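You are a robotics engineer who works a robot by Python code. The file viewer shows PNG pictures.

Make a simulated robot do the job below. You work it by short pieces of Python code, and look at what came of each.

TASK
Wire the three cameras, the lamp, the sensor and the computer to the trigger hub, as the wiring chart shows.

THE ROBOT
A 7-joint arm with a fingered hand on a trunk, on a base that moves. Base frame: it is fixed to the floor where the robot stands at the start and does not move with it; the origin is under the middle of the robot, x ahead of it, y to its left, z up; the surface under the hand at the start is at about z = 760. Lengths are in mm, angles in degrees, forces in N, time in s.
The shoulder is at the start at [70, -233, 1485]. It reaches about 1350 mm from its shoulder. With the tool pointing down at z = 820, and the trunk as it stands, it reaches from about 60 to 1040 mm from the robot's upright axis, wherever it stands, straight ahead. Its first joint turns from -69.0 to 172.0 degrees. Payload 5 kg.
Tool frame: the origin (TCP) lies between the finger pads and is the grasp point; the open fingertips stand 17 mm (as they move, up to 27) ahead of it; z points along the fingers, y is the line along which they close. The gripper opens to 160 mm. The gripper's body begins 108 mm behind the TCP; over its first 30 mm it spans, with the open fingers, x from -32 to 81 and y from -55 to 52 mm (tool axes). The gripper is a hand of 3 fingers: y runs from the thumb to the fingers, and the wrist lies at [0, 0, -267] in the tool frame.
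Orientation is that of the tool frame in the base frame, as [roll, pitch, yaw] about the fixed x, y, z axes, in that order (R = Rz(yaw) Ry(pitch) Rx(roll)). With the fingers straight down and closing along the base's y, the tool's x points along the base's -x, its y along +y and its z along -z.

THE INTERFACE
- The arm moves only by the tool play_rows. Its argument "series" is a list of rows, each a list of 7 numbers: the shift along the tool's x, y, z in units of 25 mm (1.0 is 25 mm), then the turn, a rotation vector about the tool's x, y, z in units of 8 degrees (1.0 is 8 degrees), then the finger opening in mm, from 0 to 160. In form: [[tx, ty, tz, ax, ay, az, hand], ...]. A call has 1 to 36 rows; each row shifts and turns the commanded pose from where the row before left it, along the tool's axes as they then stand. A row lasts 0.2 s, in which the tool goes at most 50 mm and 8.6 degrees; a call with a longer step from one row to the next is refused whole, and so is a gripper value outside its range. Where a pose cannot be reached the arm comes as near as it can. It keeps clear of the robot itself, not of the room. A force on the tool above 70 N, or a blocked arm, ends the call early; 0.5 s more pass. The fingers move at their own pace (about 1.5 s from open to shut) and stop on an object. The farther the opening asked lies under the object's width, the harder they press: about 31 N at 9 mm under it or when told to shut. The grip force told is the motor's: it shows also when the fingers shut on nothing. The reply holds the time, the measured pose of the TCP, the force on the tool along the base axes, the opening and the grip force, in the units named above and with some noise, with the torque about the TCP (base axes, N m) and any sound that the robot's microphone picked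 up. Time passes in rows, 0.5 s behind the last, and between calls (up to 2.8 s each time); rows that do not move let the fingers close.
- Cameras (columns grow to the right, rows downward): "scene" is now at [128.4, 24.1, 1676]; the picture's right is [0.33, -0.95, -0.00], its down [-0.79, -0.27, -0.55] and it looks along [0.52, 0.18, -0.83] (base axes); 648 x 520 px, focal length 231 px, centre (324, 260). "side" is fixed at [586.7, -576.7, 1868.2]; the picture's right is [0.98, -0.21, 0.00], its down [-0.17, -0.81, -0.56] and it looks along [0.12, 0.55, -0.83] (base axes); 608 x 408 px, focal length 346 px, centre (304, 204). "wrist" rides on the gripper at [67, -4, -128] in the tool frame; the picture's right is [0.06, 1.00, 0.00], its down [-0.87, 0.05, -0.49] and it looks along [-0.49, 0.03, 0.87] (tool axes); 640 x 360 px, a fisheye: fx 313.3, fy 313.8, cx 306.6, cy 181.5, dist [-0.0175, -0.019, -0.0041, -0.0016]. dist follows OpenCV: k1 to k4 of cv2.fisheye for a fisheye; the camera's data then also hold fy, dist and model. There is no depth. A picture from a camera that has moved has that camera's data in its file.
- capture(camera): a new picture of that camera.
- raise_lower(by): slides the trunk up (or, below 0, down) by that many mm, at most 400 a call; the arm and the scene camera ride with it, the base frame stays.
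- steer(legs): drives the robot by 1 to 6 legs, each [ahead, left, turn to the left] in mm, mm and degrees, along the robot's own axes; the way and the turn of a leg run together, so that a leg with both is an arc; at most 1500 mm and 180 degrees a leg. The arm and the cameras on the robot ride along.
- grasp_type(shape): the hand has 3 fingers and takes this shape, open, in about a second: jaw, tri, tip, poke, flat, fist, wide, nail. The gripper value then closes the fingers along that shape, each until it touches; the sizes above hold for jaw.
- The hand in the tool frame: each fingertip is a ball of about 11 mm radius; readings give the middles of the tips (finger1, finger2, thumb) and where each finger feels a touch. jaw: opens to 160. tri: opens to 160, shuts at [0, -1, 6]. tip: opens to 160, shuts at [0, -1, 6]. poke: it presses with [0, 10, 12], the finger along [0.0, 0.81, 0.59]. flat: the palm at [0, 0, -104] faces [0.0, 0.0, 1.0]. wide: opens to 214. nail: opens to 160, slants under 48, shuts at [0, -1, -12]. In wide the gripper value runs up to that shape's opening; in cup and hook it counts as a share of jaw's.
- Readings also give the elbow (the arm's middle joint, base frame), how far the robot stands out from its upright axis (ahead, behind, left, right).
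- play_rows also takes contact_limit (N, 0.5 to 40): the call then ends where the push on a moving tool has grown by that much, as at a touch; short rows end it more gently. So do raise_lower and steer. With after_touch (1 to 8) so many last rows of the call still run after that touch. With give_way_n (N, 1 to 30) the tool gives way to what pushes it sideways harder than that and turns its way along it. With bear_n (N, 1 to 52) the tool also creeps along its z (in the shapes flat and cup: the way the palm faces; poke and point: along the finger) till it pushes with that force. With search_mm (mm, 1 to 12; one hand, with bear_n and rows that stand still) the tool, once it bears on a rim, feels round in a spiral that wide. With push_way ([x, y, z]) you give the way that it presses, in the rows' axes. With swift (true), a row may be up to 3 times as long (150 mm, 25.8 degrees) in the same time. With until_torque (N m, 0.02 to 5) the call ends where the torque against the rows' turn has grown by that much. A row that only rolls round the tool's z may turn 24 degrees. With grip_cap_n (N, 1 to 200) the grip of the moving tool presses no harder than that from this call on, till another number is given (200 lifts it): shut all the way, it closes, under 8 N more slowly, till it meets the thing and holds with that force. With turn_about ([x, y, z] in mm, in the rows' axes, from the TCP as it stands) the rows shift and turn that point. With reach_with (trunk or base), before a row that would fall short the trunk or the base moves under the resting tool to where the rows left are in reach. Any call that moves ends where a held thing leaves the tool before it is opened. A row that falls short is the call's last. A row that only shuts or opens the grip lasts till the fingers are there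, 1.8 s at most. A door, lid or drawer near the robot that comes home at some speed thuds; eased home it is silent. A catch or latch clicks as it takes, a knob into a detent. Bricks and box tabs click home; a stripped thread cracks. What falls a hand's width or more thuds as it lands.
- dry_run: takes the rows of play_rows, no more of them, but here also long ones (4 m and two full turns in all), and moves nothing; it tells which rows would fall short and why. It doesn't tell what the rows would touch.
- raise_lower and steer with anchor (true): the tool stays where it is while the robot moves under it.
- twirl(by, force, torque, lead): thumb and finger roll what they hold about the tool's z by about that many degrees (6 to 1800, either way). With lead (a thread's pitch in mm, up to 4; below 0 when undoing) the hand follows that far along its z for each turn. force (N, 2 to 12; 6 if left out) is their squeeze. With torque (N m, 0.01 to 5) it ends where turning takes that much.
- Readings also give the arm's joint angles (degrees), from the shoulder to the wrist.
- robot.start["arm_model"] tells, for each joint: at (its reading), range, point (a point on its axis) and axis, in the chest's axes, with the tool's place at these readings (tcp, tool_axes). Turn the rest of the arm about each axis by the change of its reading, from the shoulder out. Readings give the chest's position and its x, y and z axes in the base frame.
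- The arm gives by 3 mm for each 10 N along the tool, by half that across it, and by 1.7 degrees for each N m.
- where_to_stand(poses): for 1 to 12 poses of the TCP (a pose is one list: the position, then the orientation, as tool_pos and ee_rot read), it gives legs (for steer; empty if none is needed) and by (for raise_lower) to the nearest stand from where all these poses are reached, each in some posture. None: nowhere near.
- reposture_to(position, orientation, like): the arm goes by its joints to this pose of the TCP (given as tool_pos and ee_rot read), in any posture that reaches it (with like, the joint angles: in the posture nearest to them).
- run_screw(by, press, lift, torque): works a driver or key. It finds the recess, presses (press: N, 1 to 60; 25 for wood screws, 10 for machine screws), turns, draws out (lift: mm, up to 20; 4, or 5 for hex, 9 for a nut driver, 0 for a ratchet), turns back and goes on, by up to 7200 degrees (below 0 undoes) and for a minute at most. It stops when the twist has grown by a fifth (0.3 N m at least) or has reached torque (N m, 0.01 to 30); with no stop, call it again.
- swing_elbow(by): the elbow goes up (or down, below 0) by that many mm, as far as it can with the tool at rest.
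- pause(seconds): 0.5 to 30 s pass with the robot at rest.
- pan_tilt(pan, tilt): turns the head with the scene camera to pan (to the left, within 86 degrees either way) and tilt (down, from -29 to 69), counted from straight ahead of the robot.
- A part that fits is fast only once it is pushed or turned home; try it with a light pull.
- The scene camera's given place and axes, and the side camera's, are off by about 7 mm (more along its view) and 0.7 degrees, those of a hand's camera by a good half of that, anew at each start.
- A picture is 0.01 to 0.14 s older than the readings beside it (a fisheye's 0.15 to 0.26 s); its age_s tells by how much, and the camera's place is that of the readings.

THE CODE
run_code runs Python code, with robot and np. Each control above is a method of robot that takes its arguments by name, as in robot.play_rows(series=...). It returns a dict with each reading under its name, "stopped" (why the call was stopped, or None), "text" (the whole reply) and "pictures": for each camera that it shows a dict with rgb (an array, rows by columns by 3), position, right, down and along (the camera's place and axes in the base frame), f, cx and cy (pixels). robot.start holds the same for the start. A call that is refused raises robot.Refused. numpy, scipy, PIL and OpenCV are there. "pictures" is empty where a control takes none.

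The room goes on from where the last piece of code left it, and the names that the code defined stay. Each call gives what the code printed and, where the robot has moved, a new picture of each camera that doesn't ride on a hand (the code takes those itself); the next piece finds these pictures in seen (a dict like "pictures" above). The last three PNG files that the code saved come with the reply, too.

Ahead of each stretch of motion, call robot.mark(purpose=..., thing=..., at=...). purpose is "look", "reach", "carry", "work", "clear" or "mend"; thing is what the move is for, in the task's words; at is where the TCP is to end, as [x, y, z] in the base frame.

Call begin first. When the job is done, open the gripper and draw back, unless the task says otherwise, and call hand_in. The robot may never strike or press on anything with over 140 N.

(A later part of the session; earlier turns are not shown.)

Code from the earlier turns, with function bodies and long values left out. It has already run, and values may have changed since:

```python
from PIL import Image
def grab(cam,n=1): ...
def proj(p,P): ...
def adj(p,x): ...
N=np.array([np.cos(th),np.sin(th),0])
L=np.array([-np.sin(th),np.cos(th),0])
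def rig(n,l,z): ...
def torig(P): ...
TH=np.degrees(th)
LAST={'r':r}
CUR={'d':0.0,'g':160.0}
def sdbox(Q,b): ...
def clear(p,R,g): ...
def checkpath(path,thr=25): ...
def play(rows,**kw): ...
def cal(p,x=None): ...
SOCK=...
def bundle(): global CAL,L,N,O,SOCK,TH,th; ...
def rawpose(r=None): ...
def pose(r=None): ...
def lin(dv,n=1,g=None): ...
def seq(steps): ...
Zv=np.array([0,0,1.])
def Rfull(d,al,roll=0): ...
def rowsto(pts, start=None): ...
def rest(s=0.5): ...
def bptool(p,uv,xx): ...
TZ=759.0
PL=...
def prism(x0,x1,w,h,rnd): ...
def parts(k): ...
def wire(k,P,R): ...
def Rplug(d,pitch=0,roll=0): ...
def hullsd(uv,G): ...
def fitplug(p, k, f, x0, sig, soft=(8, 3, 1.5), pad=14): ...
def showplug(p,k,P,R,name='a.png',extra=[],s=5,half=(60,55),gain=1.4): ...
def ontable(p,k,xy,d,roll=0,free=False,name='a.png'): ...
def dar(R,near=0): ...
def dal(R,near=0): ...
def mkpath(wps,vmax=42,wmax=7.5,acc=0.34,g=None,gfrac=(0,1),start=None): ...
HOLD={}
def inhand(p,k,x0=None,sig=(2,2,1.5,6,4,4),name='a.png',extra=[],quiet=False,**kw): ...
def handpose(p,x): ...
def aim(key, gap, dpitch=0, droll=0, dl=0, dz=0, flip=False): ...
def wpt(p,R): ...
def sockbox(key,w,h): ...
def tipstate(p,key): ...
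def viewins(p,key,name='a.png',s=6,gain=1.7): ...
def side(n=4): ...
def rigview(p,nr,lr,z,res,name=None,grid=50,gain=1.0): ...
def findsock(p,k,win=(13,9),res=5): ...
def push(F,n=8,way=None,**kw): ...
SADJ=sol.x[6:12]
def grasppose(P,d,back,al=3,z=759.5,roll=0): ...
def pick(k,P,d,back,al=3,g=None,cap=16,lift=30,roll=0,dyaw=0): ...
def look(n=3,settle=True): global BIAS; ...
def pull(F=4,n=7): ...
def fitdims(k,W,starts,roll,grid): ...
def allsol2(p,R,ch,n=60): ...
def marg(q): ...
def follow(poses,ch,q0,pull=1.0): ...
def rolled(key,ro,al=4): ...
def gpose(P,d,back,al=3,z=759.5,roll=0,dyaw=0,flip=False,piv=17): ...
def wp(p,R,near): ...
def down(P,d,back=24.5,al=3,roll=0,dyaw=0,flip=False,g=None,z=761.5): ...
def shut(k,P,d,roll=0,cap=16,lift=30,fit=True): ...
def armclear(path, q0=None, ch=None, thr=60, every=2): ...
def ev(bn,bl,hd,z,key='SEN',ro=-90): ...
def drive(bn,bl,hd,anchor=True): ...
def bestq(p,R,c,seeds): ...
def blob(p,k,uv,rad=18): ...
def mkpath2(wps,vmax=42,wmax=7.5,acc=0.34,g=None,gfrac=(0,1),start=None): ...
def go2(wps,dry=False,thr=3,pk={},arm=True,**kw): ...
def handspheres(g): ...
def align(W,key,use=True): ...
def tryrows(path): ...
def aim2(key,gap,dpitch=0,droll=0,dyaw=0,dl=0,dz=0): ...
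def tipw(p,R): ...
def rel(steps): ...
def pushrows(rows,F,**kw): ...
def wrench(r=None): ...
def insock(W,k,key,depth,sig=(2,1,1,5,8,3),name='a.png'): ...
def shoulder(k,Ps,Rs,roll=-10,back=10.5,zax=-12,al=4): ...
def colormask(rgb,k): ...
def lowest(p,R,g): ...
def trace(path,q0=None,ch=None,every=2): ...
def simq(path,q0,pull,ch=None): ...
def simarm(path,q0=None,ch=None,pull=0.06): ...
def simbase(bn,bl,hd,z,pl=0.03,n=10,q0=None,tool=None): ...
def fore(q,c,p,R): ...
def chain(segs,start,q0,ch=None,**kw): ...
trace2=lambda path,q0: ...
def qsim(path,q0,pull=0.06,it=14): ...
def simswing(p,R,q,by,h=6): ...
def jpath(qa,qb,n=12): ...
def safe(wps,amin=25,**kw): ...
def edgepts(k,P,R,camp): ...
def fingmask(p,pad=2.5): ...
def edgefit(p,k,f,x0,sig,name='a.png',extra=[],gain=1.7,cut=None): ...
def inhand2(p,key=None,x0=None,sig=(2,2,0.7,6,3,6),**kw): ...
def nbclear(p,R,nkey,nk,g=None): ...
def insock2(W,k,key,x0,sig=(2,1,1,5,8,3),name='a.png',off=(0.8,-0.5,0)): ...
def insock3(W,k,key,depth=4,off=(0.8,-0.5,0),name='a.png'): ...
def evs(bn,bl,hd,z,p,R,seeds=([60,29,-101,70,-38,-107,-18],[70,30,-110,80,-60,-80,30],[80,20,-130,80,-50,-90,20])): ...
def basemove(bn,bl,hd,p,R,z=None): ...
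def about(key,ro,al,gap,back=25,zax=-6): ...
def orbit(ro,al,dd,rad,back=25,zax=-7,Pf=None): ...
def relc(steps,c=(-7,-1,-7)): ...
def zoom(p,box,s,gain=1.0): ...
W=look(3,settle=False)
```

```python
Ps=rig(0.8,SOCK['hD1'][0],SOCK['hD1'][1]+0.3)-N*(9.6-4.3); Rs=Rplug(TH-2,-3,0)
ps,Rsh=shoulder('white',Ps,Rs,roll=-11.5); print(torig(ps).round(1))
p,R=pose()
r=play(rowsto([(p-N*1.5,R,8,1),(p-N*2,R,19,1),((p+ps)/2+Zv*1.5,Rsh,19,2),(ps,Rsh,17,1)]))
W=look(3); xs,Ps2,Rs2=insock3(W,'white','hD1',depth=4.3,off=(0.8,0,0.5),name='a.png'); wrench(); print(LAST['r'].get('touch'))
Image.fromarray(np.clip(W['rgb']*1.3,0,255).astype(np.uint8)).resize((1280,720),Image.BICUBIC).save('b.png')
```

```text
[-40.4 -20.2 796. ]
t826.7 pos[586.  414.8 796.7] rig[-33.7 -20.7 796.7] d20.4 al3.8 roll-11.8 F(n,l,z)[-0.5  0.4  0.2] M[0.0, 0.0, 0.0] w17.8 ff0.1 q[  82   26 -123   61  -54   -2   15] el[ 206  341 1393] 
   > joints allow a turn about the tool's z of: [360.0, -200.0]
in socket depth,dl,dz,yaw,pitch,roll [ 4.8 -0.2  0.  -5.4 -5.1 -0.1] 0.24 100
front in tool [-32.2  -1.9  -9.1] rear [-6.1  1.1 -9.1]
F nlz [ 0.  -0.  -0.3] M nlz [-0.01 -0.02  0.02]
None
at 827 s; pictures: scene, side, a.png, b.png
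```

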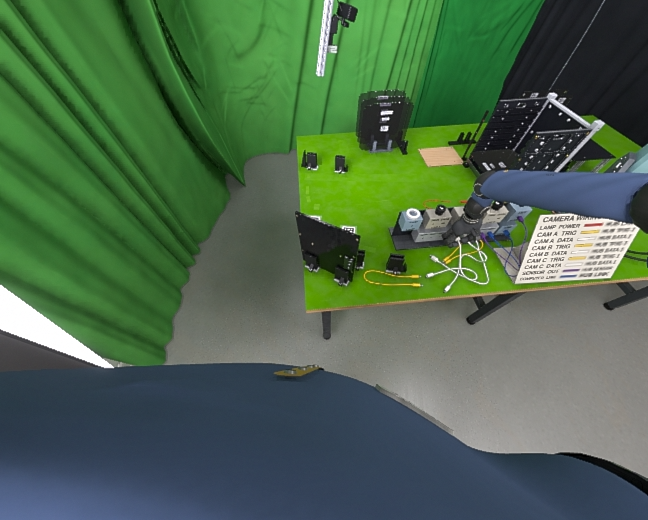

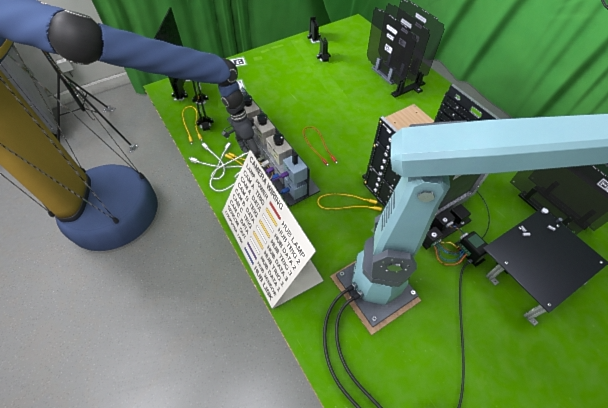

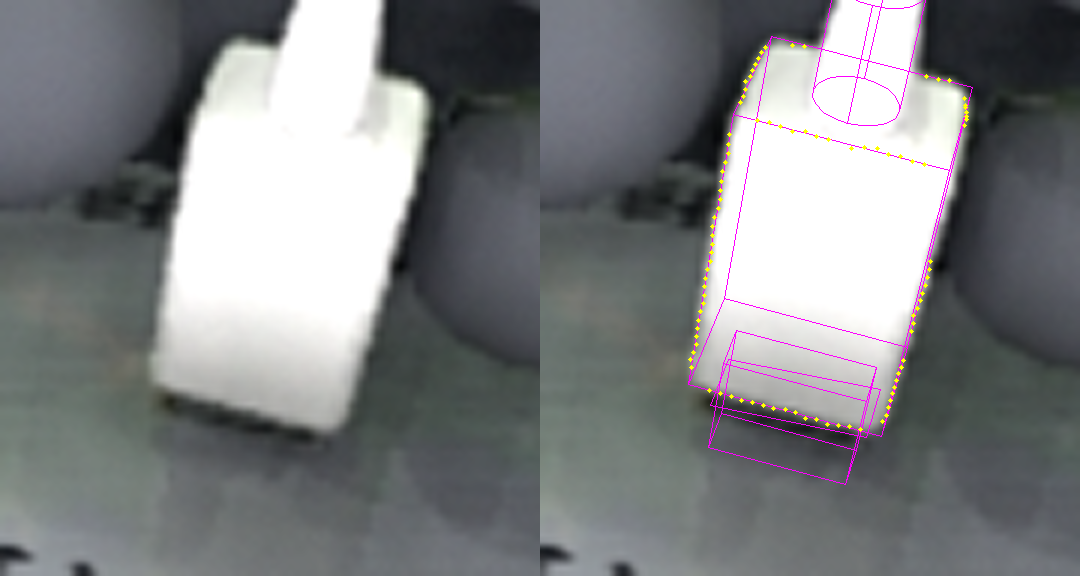

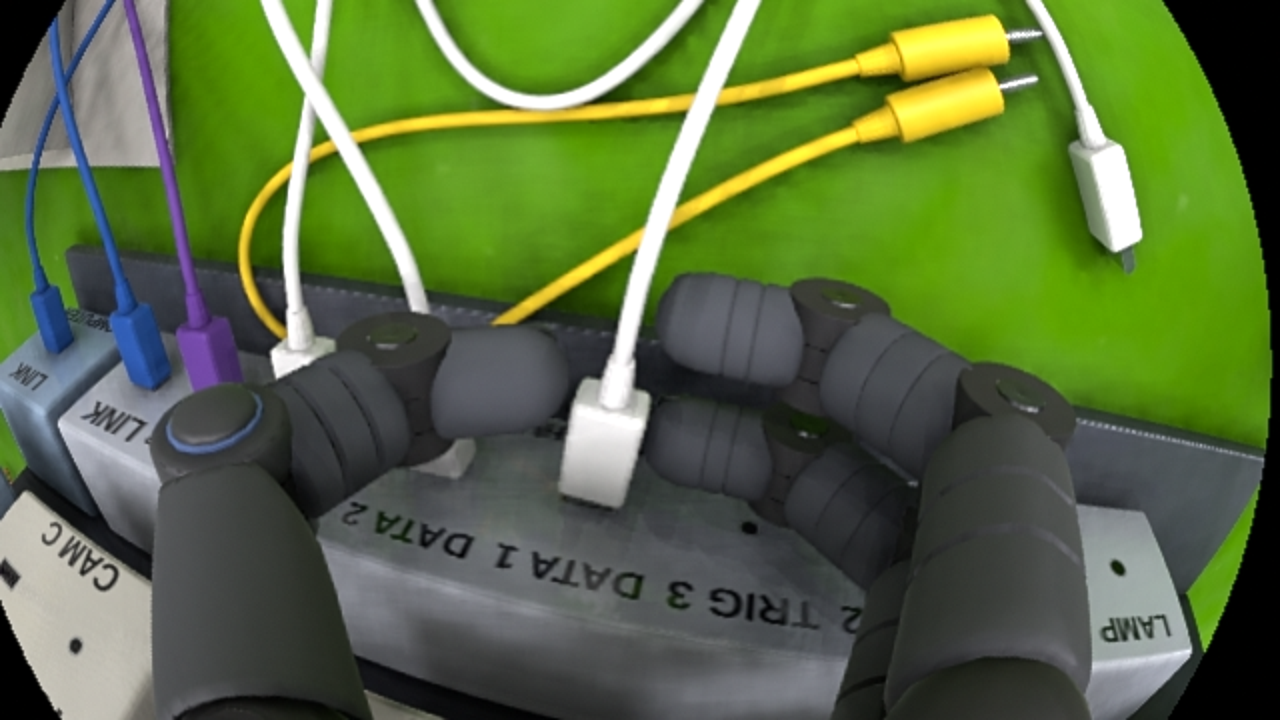

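```python
p,R=pose()
r=play(seq([(-N*4.8+L*1.2-Zv*0.7,1,17),(0*Zv,1,0),(0*Zv,2,0)]),grip_cap_n=8); print(r['fingertips'])
W=look(2,settle=False); xs,Ps2,Rs2=insock3(W,'white','hD1',depth=4.6,off=(0.8,0,0.5),name='a.png')
```

```text
t828.6 pos[580.3 413.4 797. ] rig[-39.5 -20.1 797. ] d20.3 al3.8 roll-11.8 F(n,l,z)[-0.5 -0.5 -0.3] M[0.04, 0.0, -0.05] w5.9 ff6.2 q[  82   27 -123   62  -54   -3   16] el[ 205  335 1394] 
   > mean force: [0.09, -0.36, 0.03]
   > touch: [-, [-15.4, 5.6, -10.8], [-6.6, -11.8, -13.3]]
   > joints allow a turn about the tool's z of: [180.0, -200.0]
[[15.4, 6.2, -12.4], [-15.2, 14.6, -12.3], [-0.4, -16.9, -13.1]]
in socket depth,dl,dz,yaw,pitch,roll [ 5.1 -0.1 -0.9 -0.7 -3.7 -0.9] 0.3 72
front in tool [-36.6  -3.2  -9.9] rear [-10.4  -2.4 -10. ]
at 829 s; pictures: scene, side, a.png
```

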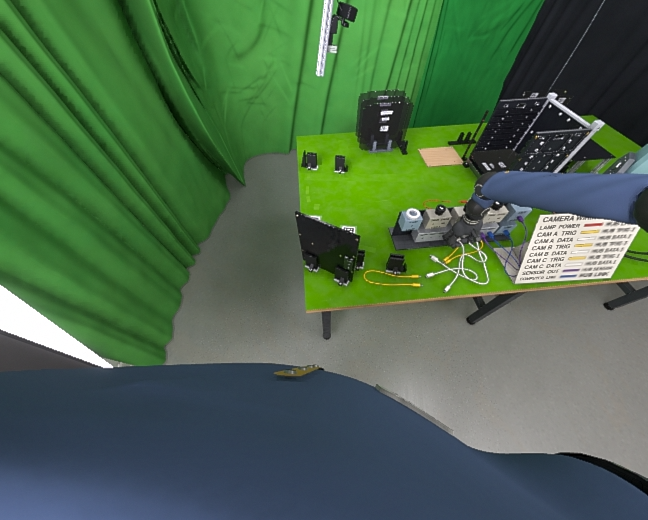

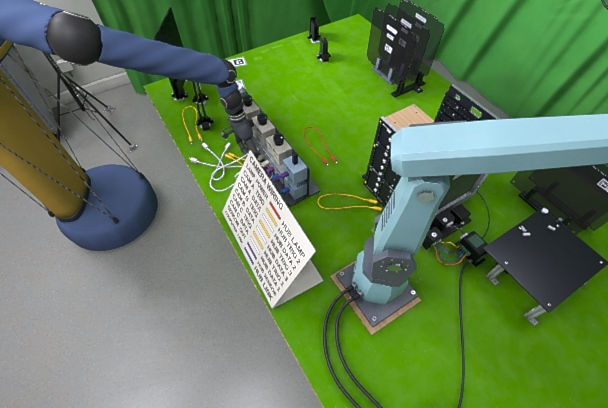

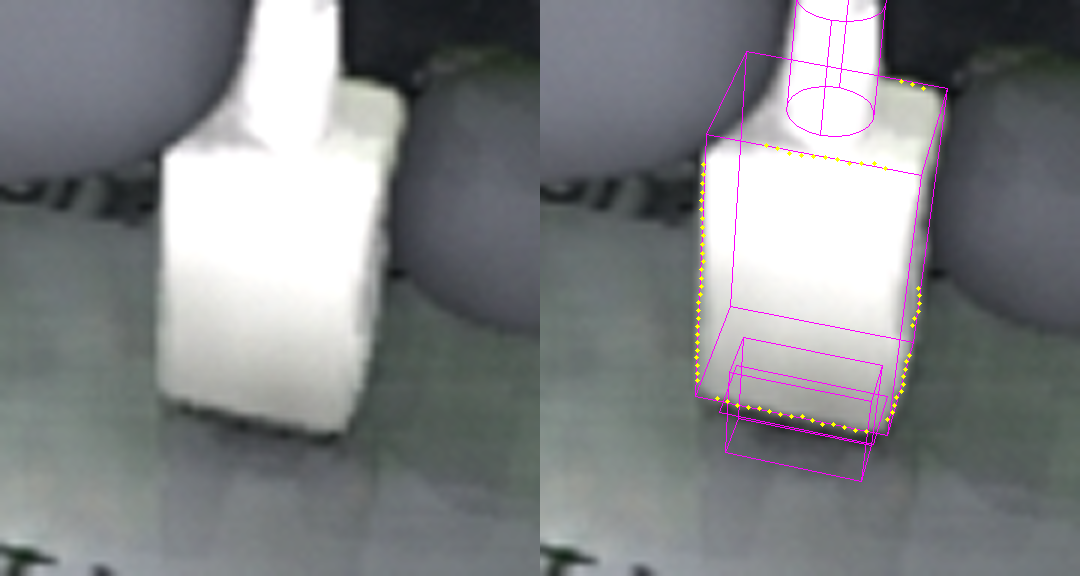

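```python
r=pushrows(lin([0,0,0],9,0),19,grip_cap_n=8); wrench()
W=look(2,settle=False); xs,Ps2,Rs2=insock3(W,'white','hD1',depth=9,off=(0.8,0,0.5),name='a.png')
```

```text
t831.0 pos[586.8 414.2 796.8] rig[-33.2 -21.5 796.8] d19.8 al3.9 roll-11.9 F(n,l,z)[-20.9  -1.8   0.6] M[0.08, -0.32, -0.16] w3.3 ff8.0 q[  82   26 -123   60  -54   -2   16] el[ 206  344 1390] 
   > mean force: [-12.35, -6.46, 1.46]
   > touch: [-, [-15.2, 6.5, -10.2], [-5.3, -10.2, -14.4]]
   > joints allow a turn about the tool's z of: [360.0, -200.0]
   > heard: snap
F nlz [-13.8  -1.8   1.5] M nlz [-0.03 -0.33 -0.16]
in socket depth,dl,dz,yaw,pitch,roll [ 9.6 -0.  -1.   0.4 -3.3 -3.6] 0.5 64
front in tool [-33.7  -2.  -11.4] rear [ -7.4  -1.9 -11.8]
at 833 s; pictures: scene, side, a.png
```

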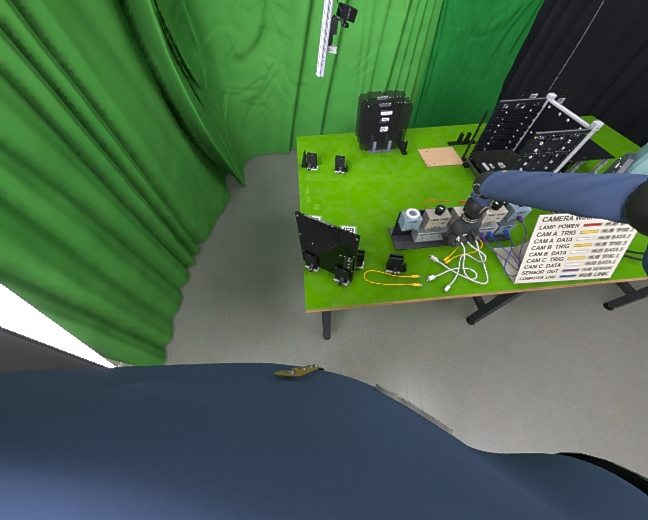

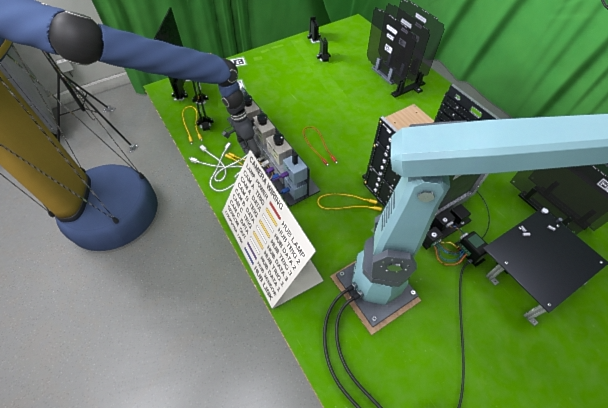

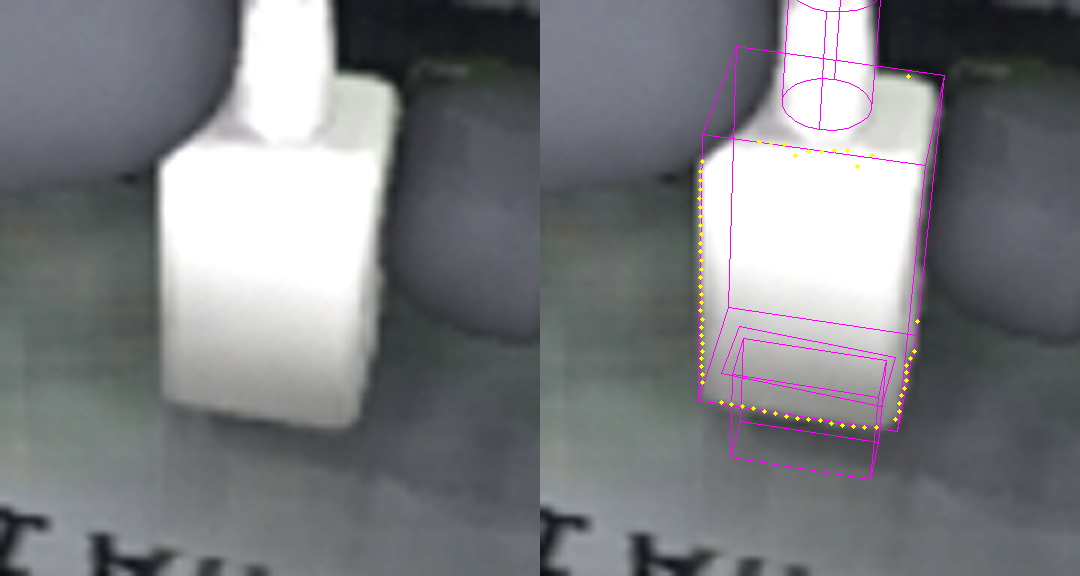

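```python
r=pull(3.2,7); wrench()
W=look(2,settle=False); xs,Ps2,Rs2=insock3(W,'white','hD1',depth=9.4,off=(0.8,0,0.5),name='c.png')
if xs[0]>8.5:
    Pw=rig(-190,171,TZ+6); dW=108; pg,Rg=gpose(Pw,dW,25.5,4,761.5)
    robot.mark(purpose='reach',thing='free end of the camera C data cable',at=[float(v) for v in pg])
    r=play(seq([(0*Zv,1,20),(-N*6+Zv*3,1,22)]))
    wps=[(rig(-55,-18,818),21,6,-10),(rig(-100,30,868),45,6,-4),(pg+Zv*65,Rg)]
    r=safe(wps,amin=20,g=24,gfrac=(0,0.5),thr=-3)
    W=look(4)
    for ro in(90,0):
        P,d=ontable(W,'white',rig(-190,157,0)[:2],dW,roll=ro,name='a.png' if ro==0 else None); print(torig(P),d)
    Image.fromarray(np.clip(W['rgb']*1.2,0,255).astype(np.uint8)).resize((1280,720),Image.BICUBIC).save('b.png')
```

```text
t834.3 pos[581.7 415.4 795.1] rig[-37.5 -18.7 795.1] d20.6 al3.6 roll-11.7 F(n,l,z)[ 3.7  0.3 -0.5] M[0.01, 0.04, 0.02] w0.0 ff7.8 q[  82   27 -122   62  -54   -3   15] el[ 205  336 1391] 
   > mean force: [1.18, -0.35, 0.27]
   > touch: [-, [-15.8, 6.1, -10.2], [-0.5, -6.3, -14.2]]
   > joints allow a turn about the tool's z of: [180.0, -200.0]
F nlz [ 1.  -0.7  0.3] M nlz [0.02 0.03 0.02]
in socket depth,dl,dz,yaw,pitch,roll [ 8.8 -0.4 -0.7 -0.5 -2.7 -0.8] 0.34 68
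front in tool [-39.2  -3.6  -9.3] rear [-12.9  -3.   -9.8]
t837.5 pos[572.8 411.6 800.6] rig[-47.2 -19.2 800.6] d20.3 al3.8 roll-11.8 F(n,l,z)[ 0.5 -0.2  1. ] M[-0.01, 0.01, 0.02] w21.8 ff0.1 q[  82   28 -122   63  -54   -4   16] el[ 201  327 1396] 
   > joints allow a turn about the tool's z of: [180.0, -200.0]
arm ('lens', 89, 0.0, array([  81.,   40., -114.,   91.,  -59.,   -4.,  -61.]), array([-524.,  -44., 1397.]))
t841.0 pos[381.2 516.8 824.9] rig[-191.1  145.3  824.9] d108.0 al4.1 roll-0.3 F(n,l,z)[1.  0.1 0.5] M[-0.04, 0.02, -0.01] w23.8 ff0.0 q[  87   38 -124   93  -52   -1  -57] el[ 150  243 1440] 
   > joints allow a turn about the tool's z of: [240.0, -120.0]
white mid [382.  522.7 129.4] front [373.7 532.9 767. ] rms 0.29
[-192.69655578  163.025443    767.        ] 129.4396560557798
white mid [382.3 523.  124.8] front [374.8 533.8 764.9] rms 0.117
[-191.35258306  163.50980451  764.9       ] 124.79613222167508
at 842 s; pictures: scene, side, c.png, a.png, b.png
```

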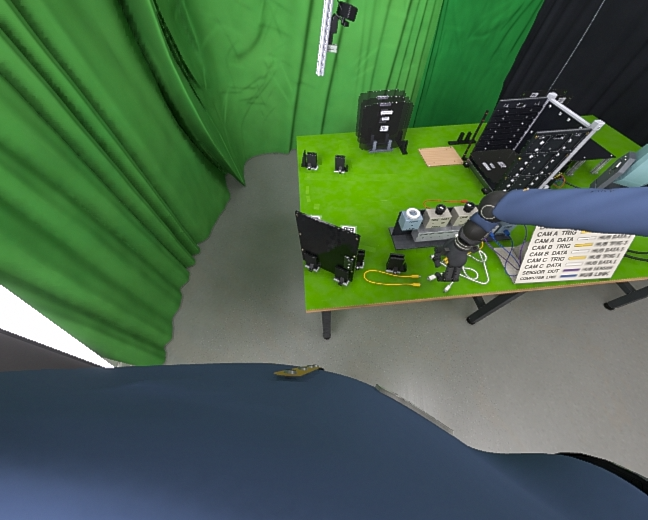

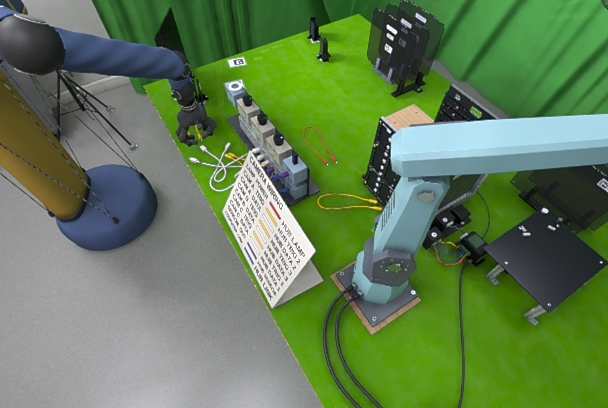

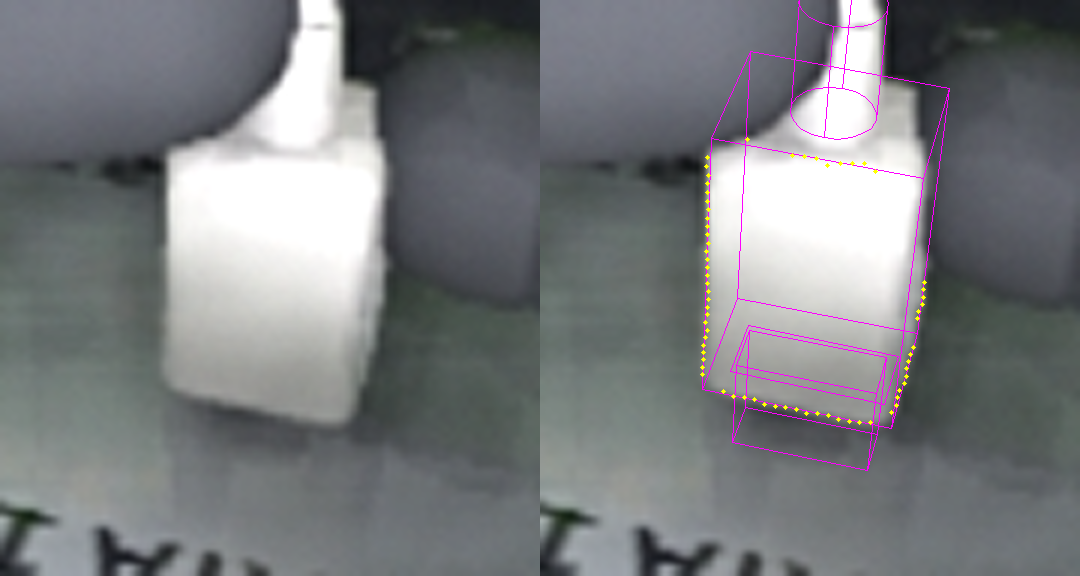

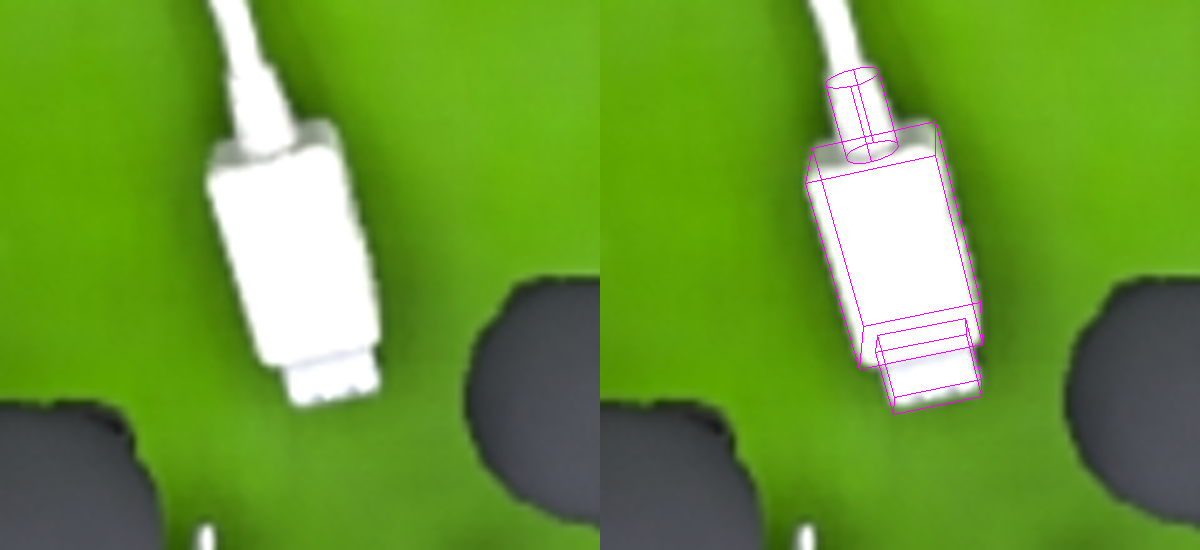

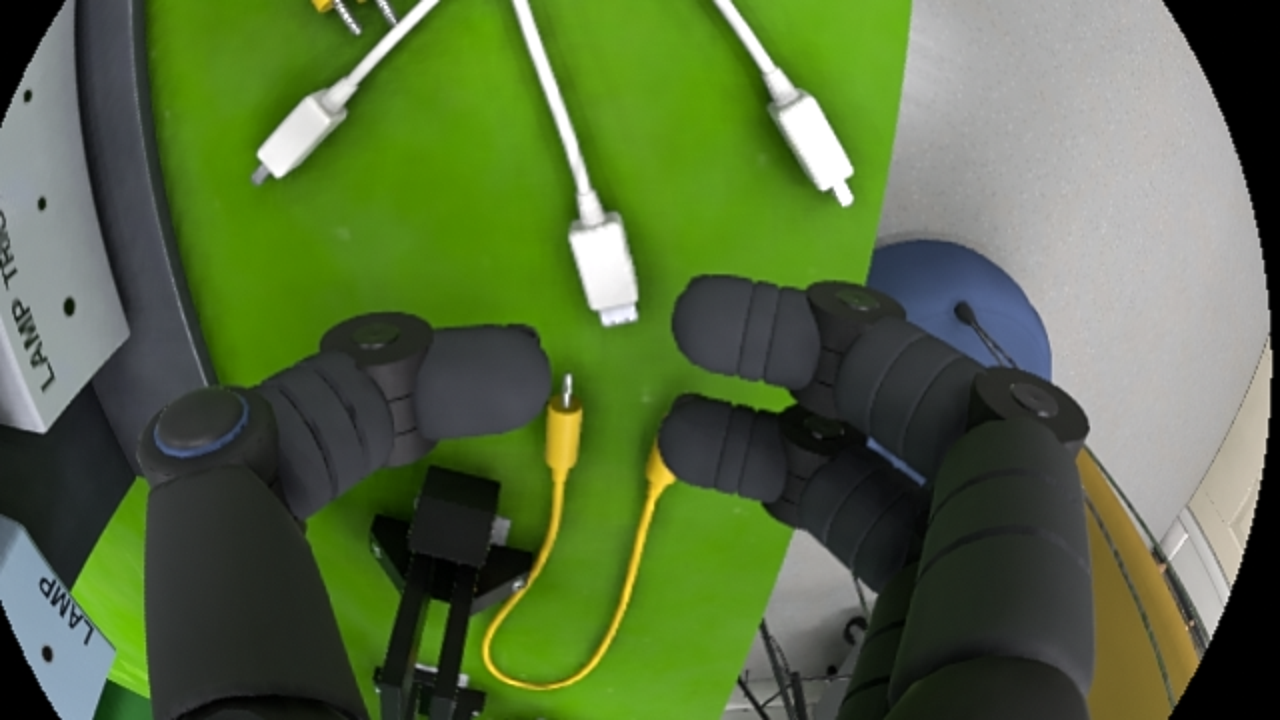

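```python
def tipsph(g):
    S=[]
    for x,s in((15,1),(-15,1),(0,-1)):
        t=np.array([x,s*(g/2+11)-0.7,-12.5]); J=t+[0,s*25,-6]; K=J+[0,s*20,-24]
        S+=[[*(t+(J-t)*k),11+1.3*k] for k in np.linspace(0,1,6)]+[[*(J+(K-J)*k),12] for k in np.linspace(0.2,1,5)]
    return np.array(S)
def plugclear(p,R,g,k,P,Rp):
    S=tipsph(g); Q=(p+S[:,:3]@R.T-P)@Rp; m=PL[k]
    if m['round']: dd=np.hypot(np.maximum(np.hypot(Q[:,1],Q[:,2])-m['w']/2,0),np.maximum(np.maximum(Q[:,0],-m['L']-Q[:,0]),0))
    else: dd=sdbox(Q,(-m['L'],0,-m['w']/2,m['w']/2,-m['h']/2,m['h']/2))
    return round(float((dd-S[:,3]).min()),1)
def down2(P,d,back=25.5,al=4,roll=0,dyaw=0,g=None,z=761.0,side_=0):
    pg,Rg=gpose(P+Rplug(d)[:,1]*side_,d,back,al,z,roll,dyaw); g=CUR['g'] if g is None else g; p,R=pose()
    r=play(rowsto([(pg+Zv*max(16,(p[2]-pg[2])*0.55),Rg,g,2),(pg+Zv*13,Rg,g,2)]))
    return play(rowsto([(pg-Zv*3,Rg,g,3)]),contact_limit=2.5)
PA,dA=ontable(W,'white',rig(-247,108,0)[:2],147,roll=90,name=None); PB,dB=ontable(W,'white',rig(-92,112,0)[:2],62,roll=90,name=None); print(torig(PA),torig(PB))
Pw,dW=P,d
for dy in(0,-4):
    pg,Rg=gpose(Pw,dW,25.5,4,759.5,0,dy); print(dy,plugclear(pg,Rg,22,'white',PA,Rplug(dA,0,90)),plugclear(pg,Rg,22,'white',PB,Rplug(dB,0,90)))
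```

```text
white mid [341.5 460.1 147.6] front [330.4 467.2 767. ] rms 0.081
white mid [488.5 512.1  56.6] front [495.7 523.1 767. ] rms 0.064
[-255.82779531  116.10393515  767.        ] [-81.41033778 112.05197149 767.        ]
0 0.6 44.4
-4 0.6 41.0
at 842 s; pictures: none, as the robot has not moved
```

```python
r=down2(Pw,dW,back=25.0,al=4,g=21,side_=-0.8)
Wp=look(2,settle=False); t,R=Wp['tool']
Pp,dp=ontable(Wp,'white',(Pw-Rplug(dW)[:,0]*13)[:2],dW,roll=0,name='a.png')
print('in tool',(R.T@(Pp-t)).round(1),dp,t[2],r.get('touch'))
Image.fromarray(np.clip(Wp['rgb']*1.2,0,255).astype(np.uint8)).resize((1280,720),Image.BICUBIC).save('b.png')
```

```text
t842.8 pos[390.  513.9 775.1] rig[-183.9  139.6  775.1] d124.9 al3.7 roll0.3 F(n,l,z)[ 0.7  0.2 -0.4] M[0.01, 0.02, -0.03] w20.5 ff0.0 q[  83   35 -124   87  -51   -1  -77] el[ 164  261 1403] 
   > joints allow a turn about the tool's z of: [260.0, -100.0]
t844.2 pos[387.6 514.8 759.3] rig[-185.8  141.2  759.3] d125.0 al4.2 roll-0.0 F(n,l,z)[0.7 0.2 0. ] M[-0.04, 0.01, 0.01] w21.4 ff0.1 q[  81   35 -124   86  -50    0  -78] el[ 161  268 1391] STOP:stopped in row 3: the force on the tool changed by as much as was asked; the commanded pose now lies on the row's line, as far along as the tool got
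   > touch: [[20.5, 13.8, -1.7], -, -]
   > joints allow a turn about the tool's z of: [270.0, -100.0]
   > stopped in row 3: the force on the tool changed by as much as was asked; the commanded pose now lies on the row's line, as far along as the tool got
white mid [381.  522.7 125.3] front [373.4 533.4 764.9] rms 0.073
in tool [-25.6  -0.2  -3.4] 125.29586438043418 759.6007445157376 [[20.5, 13.8, -1.7], None, None]
at 844 s; pictures: scene, side, a.png, b.png
```

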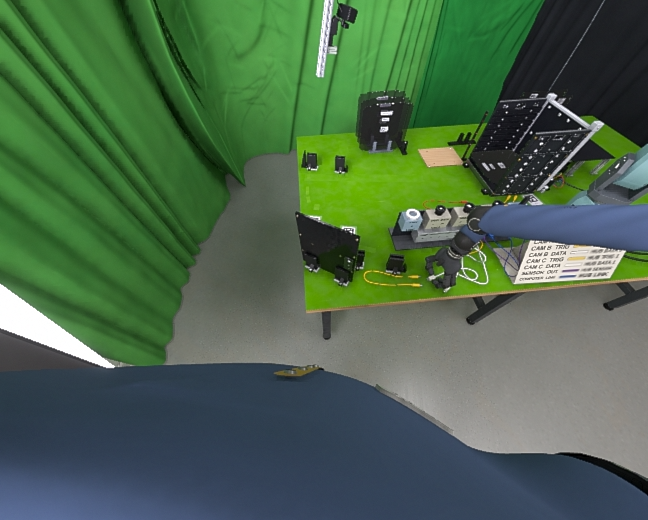

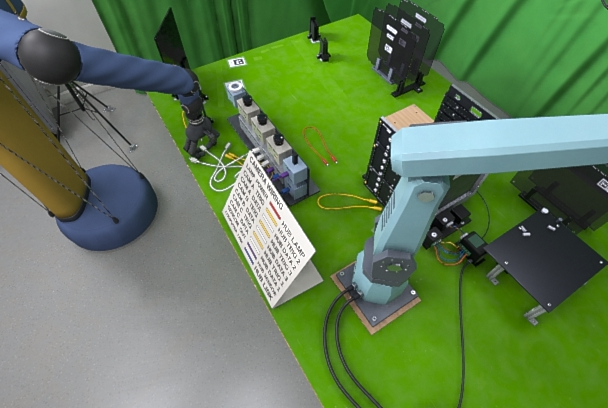

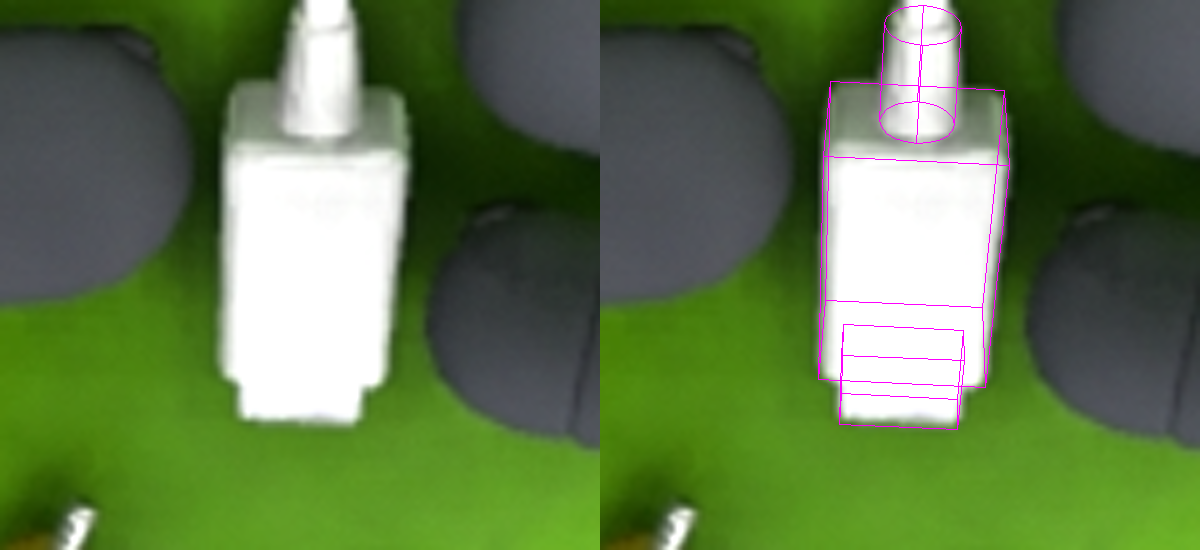

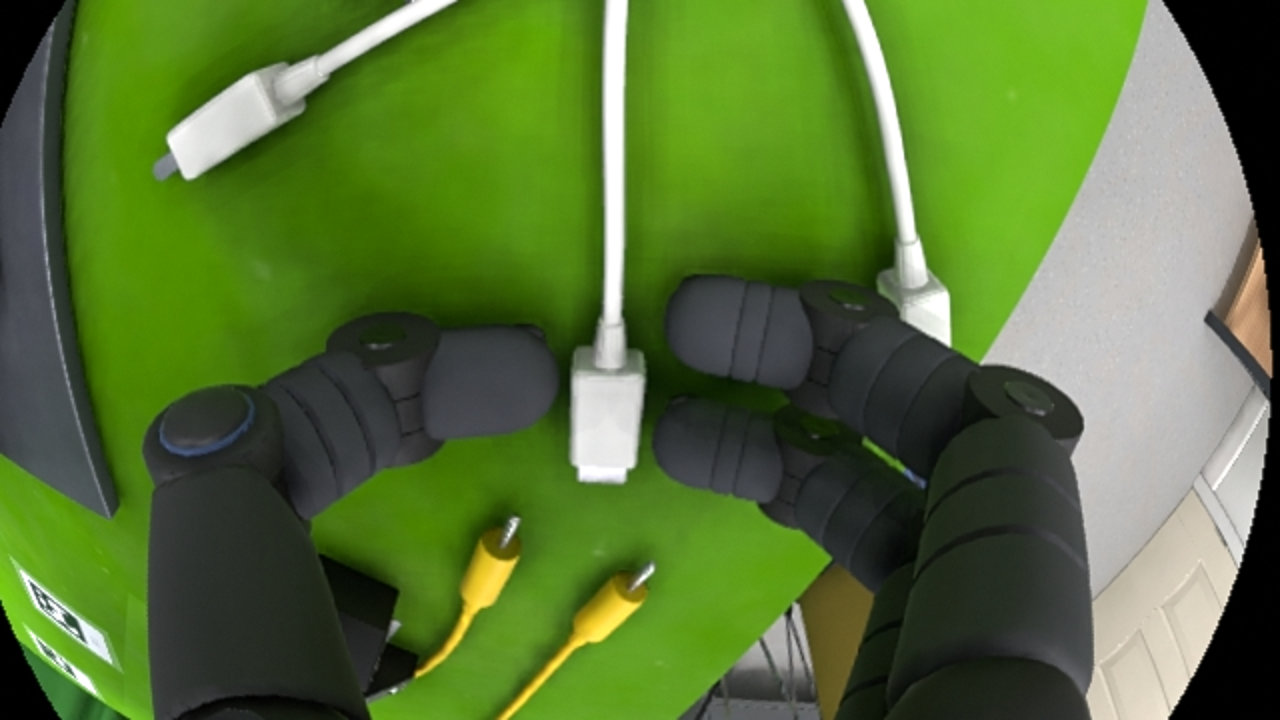

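```python
robot.mark(purpose='carry',thing='white cable plug for camera C DATA',at=[float(v) for v in rig(-26,-167,901)])
r=play(lin([0,0,0],1,0),bear_n=3,grip_cap_n=5)
r=play(seq([(0*Zv,1,0),(Zv*14,2,0),(Zv*16,1,0)]),grip_cap_n=15); print(r['fingertips'])
HOLD.update(k='white',x=np.array([-26,-0.5,-3.8,1.6,3.8,-3]))
W=look(3); x=inhand(W,'white',name='b.png'); HOLD['x']=x; x2=inhand2(W,name=None); HOLD['x']=(x+x2)/2
Sc=adj(grab('scene',3),SADJ); Sd=side(3)
c=rig(-106,-197,1025); print(proj(Sc,c),proj(Sd,c))
Image.fromarray(np.hstack([zoom(Sc,(500,190,580,300),6),zoom(Sd,(210,130,290,240),6)])).save('a.png')
for gap in(25,5,-9):
  for dy in(0,-4):
    pa,Ra=aim2('CD',gap,dyaw=dy,droll=-3); print(gap,dy,np.round(dar(Ra,20),1),{k:round(v) for k,v in clear(pa,Ra,4).items() if v<40})
```

```text
t845.7 pos[387.9 511.9 760.6] rig[-186.5  138.4  760.6] d125.0 al4.2 roll-0.0 F(n,l,z)[0.3 1.3 1.4] M[-0.06, 0.0, 0.01] w8.9 ff4.9 q[  81   35 -124   85  -50    0  -78] el[ 160  269 1393] 
   > touch: [[14.3, 4.8, -6.5], [-16.4, 7.6, -11.5], [0.5, -9.2, -13.5]]
   > joints allow a turn about the tool's z of: [270.0, -100.0]
t847.2 pos[387.8 511.1 788.7] rig[-186.8  137.7  788.7] d124.9 al4.2 roll-0.1 F(n,l,z)[-0.6  0.3 -0.6] M[-0.03, 0.01, 0.01] w6.8 ff14.8 q[  83   36 -123   88  -52    0  -77] el[ 153  258 1410] 
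   > touch: [[11.8, 1.7, -9.0], [-15.2, 7.7, -11.6], [0.2, -8.7, -12.3]]
   > joints allow a turn about the tool's z of: [260.0, -100.0]
[[15.2, 9.0, -11.9], [-14.6, 16.3, -12.4], [1.3, -16.7, -13.7]]
in hand [-25.9  -0.3  -4.3   1.3   4.   -2.1] rms 0.056
in hand [-25.8  -0.7  -4.5   0.7   1.2  -4.8] rms 0.4 66
[536.9588371  216.60925401] [248.68009064 149.52342056]
25 0 [19.   2.6  0.5] {'rig': 33, 'chart': 7}
25 -4 [15.   2.6  0.5] {'rig': 30, 'lens': 40, 'chart': 6}
5 0 [19.   2.6  0.5] {'rig': 13, 'lens': 23, 'chart': 1}
5 -4 [15.   2.6  0.5] {'rig': 10, 'lens': 20, 'chart': 8}
-9 0 [19.   2.6  0.5] {'rig': -1, 'lens': 10, 'chart': 4}
-9 -4 [15.   2.6  0.5] {'rig': -4, 'lens': 6, 'chart': 10}
at 848 s; pictures: scene, side, b.png, a.png
```

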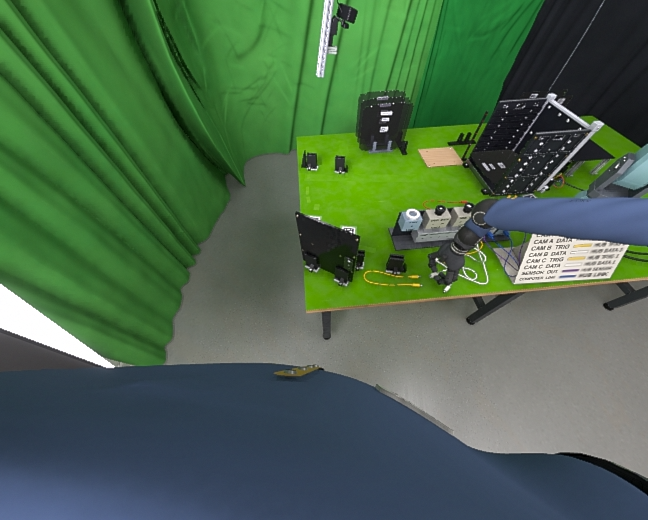

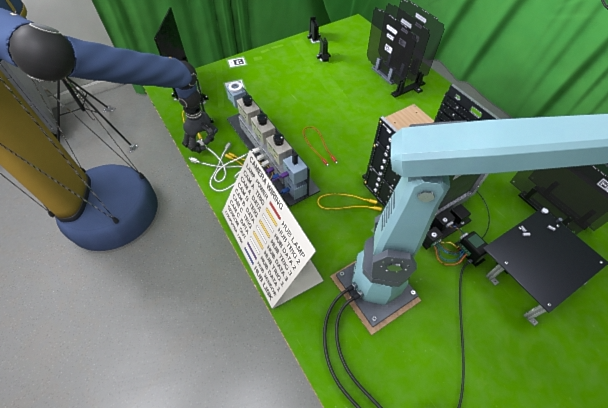

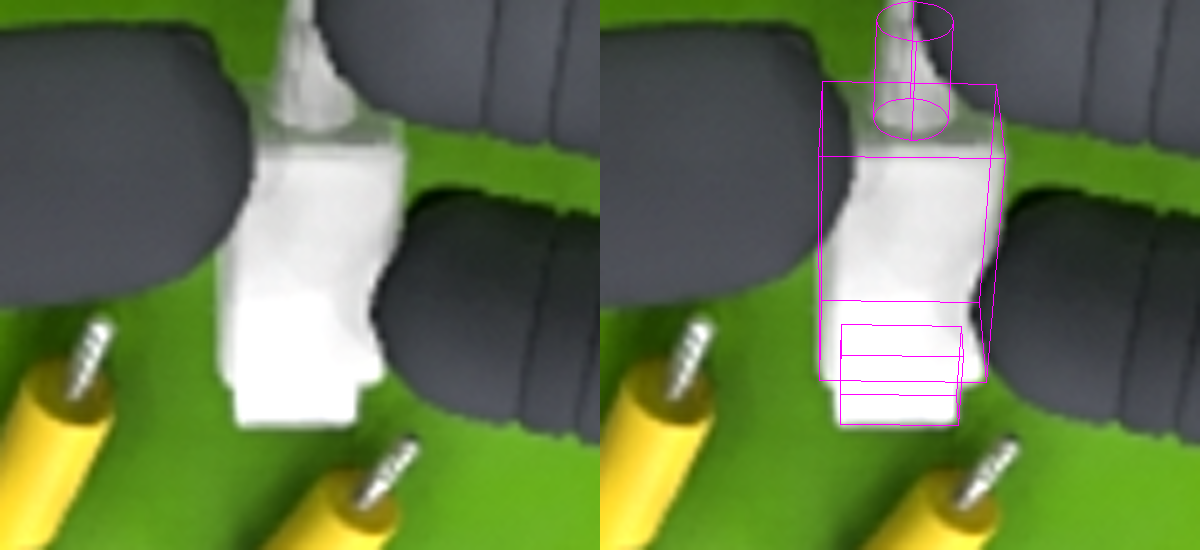

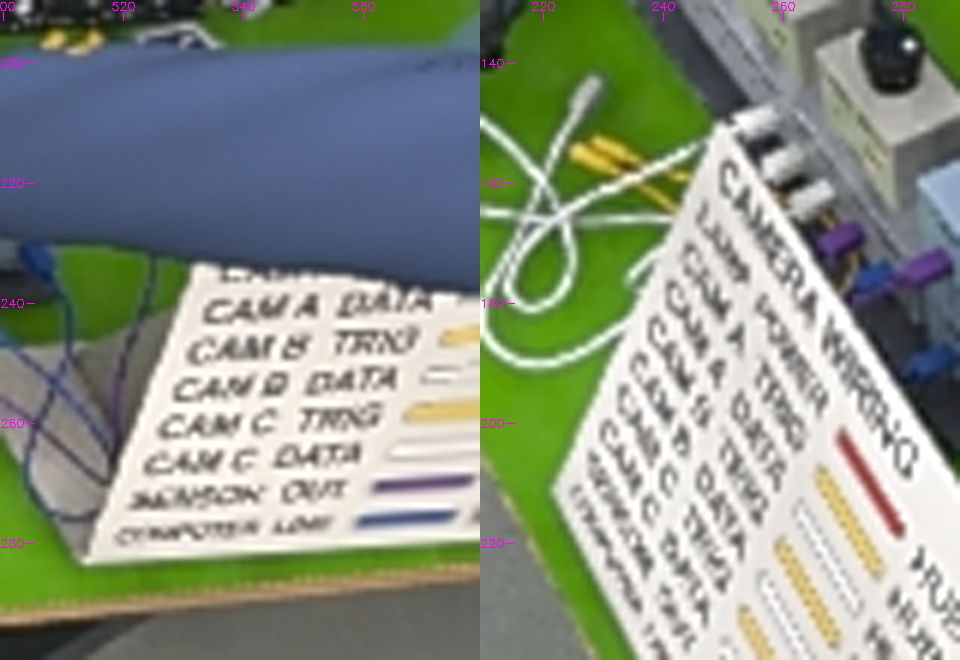

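```python
HOLD['x']=np.array([-25.85,-0.5,-4.4,1.0,2.8,-3.3])
wps=[(rig(-170,90,860),100,4,0),(rig(-125,-40,915),45,4,-3),(rig(-75,-135,912),14,3,-4),aim2('CD',14,dyaw=-5,droll=-6,dz=1.5,dl=0)]
path=mkpath2(wps); print(checkpath(path,40))
r=safe(wps,vmax=36,acc=0.3)
W=look(4)
Image.fromarray(np.clip(W['rgb']*1.3,0,255).astype(np.uint8)).resize((1280,720),Image.BICUBIC).save('b.png')
x2=inhand2(W,'CD',name='a.png'); print(findsock(W,'CD')); tipstate(W,'CD'); wrench()
```

```text
{'rig': (19, 18), 'lens': (28, 18), 'chart': (17, 17)}
arm ('chart', 114, 0.0, array([  79.,   30., -102.,   38.,  -69.,    5.,   -8.]), array([-442.,   14., 1383.]))
near: {'rig': (19, 18), 'chart': (17, 17)}
t852.6 pos[620.  278.1 901.6] rig[ -48.6 -160.7  901.6] d13.8 al3.2 roll-3.0 F(n,l,z)[ 0.5  0.1 -0.9] M[-0.03, -0.01, -0.03] w6.3 ff14.8 q[  82   32 -107   44  -66    7   -2] el[ 182  294 1407] 
   > touch: [[11.6, 1.2, -7.8], [-14.5, 7.8, -11.4], [0.2, -8.9, -12.6]]
   > joints allow a turn about the tool's z of: [200.0, -190.0]
in hand [-27.1  -0.4  -4.7   1.5  -3.1  -5.9] rms 0.39 55
(array([300.48422484, 257.30244214]), (-0.61, -0.56), (13.6, 5.8))
tip n -15.6 dl 0.2 dz 2.4  yaw/pitch/roll [-5.3 -0.5 -6.3]
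F nlz [-0.1  0.4 -0.4] M nlz [-0.01  0.01  0.01]
at 853 s; pictures: scene, side, b.png, a.png
```

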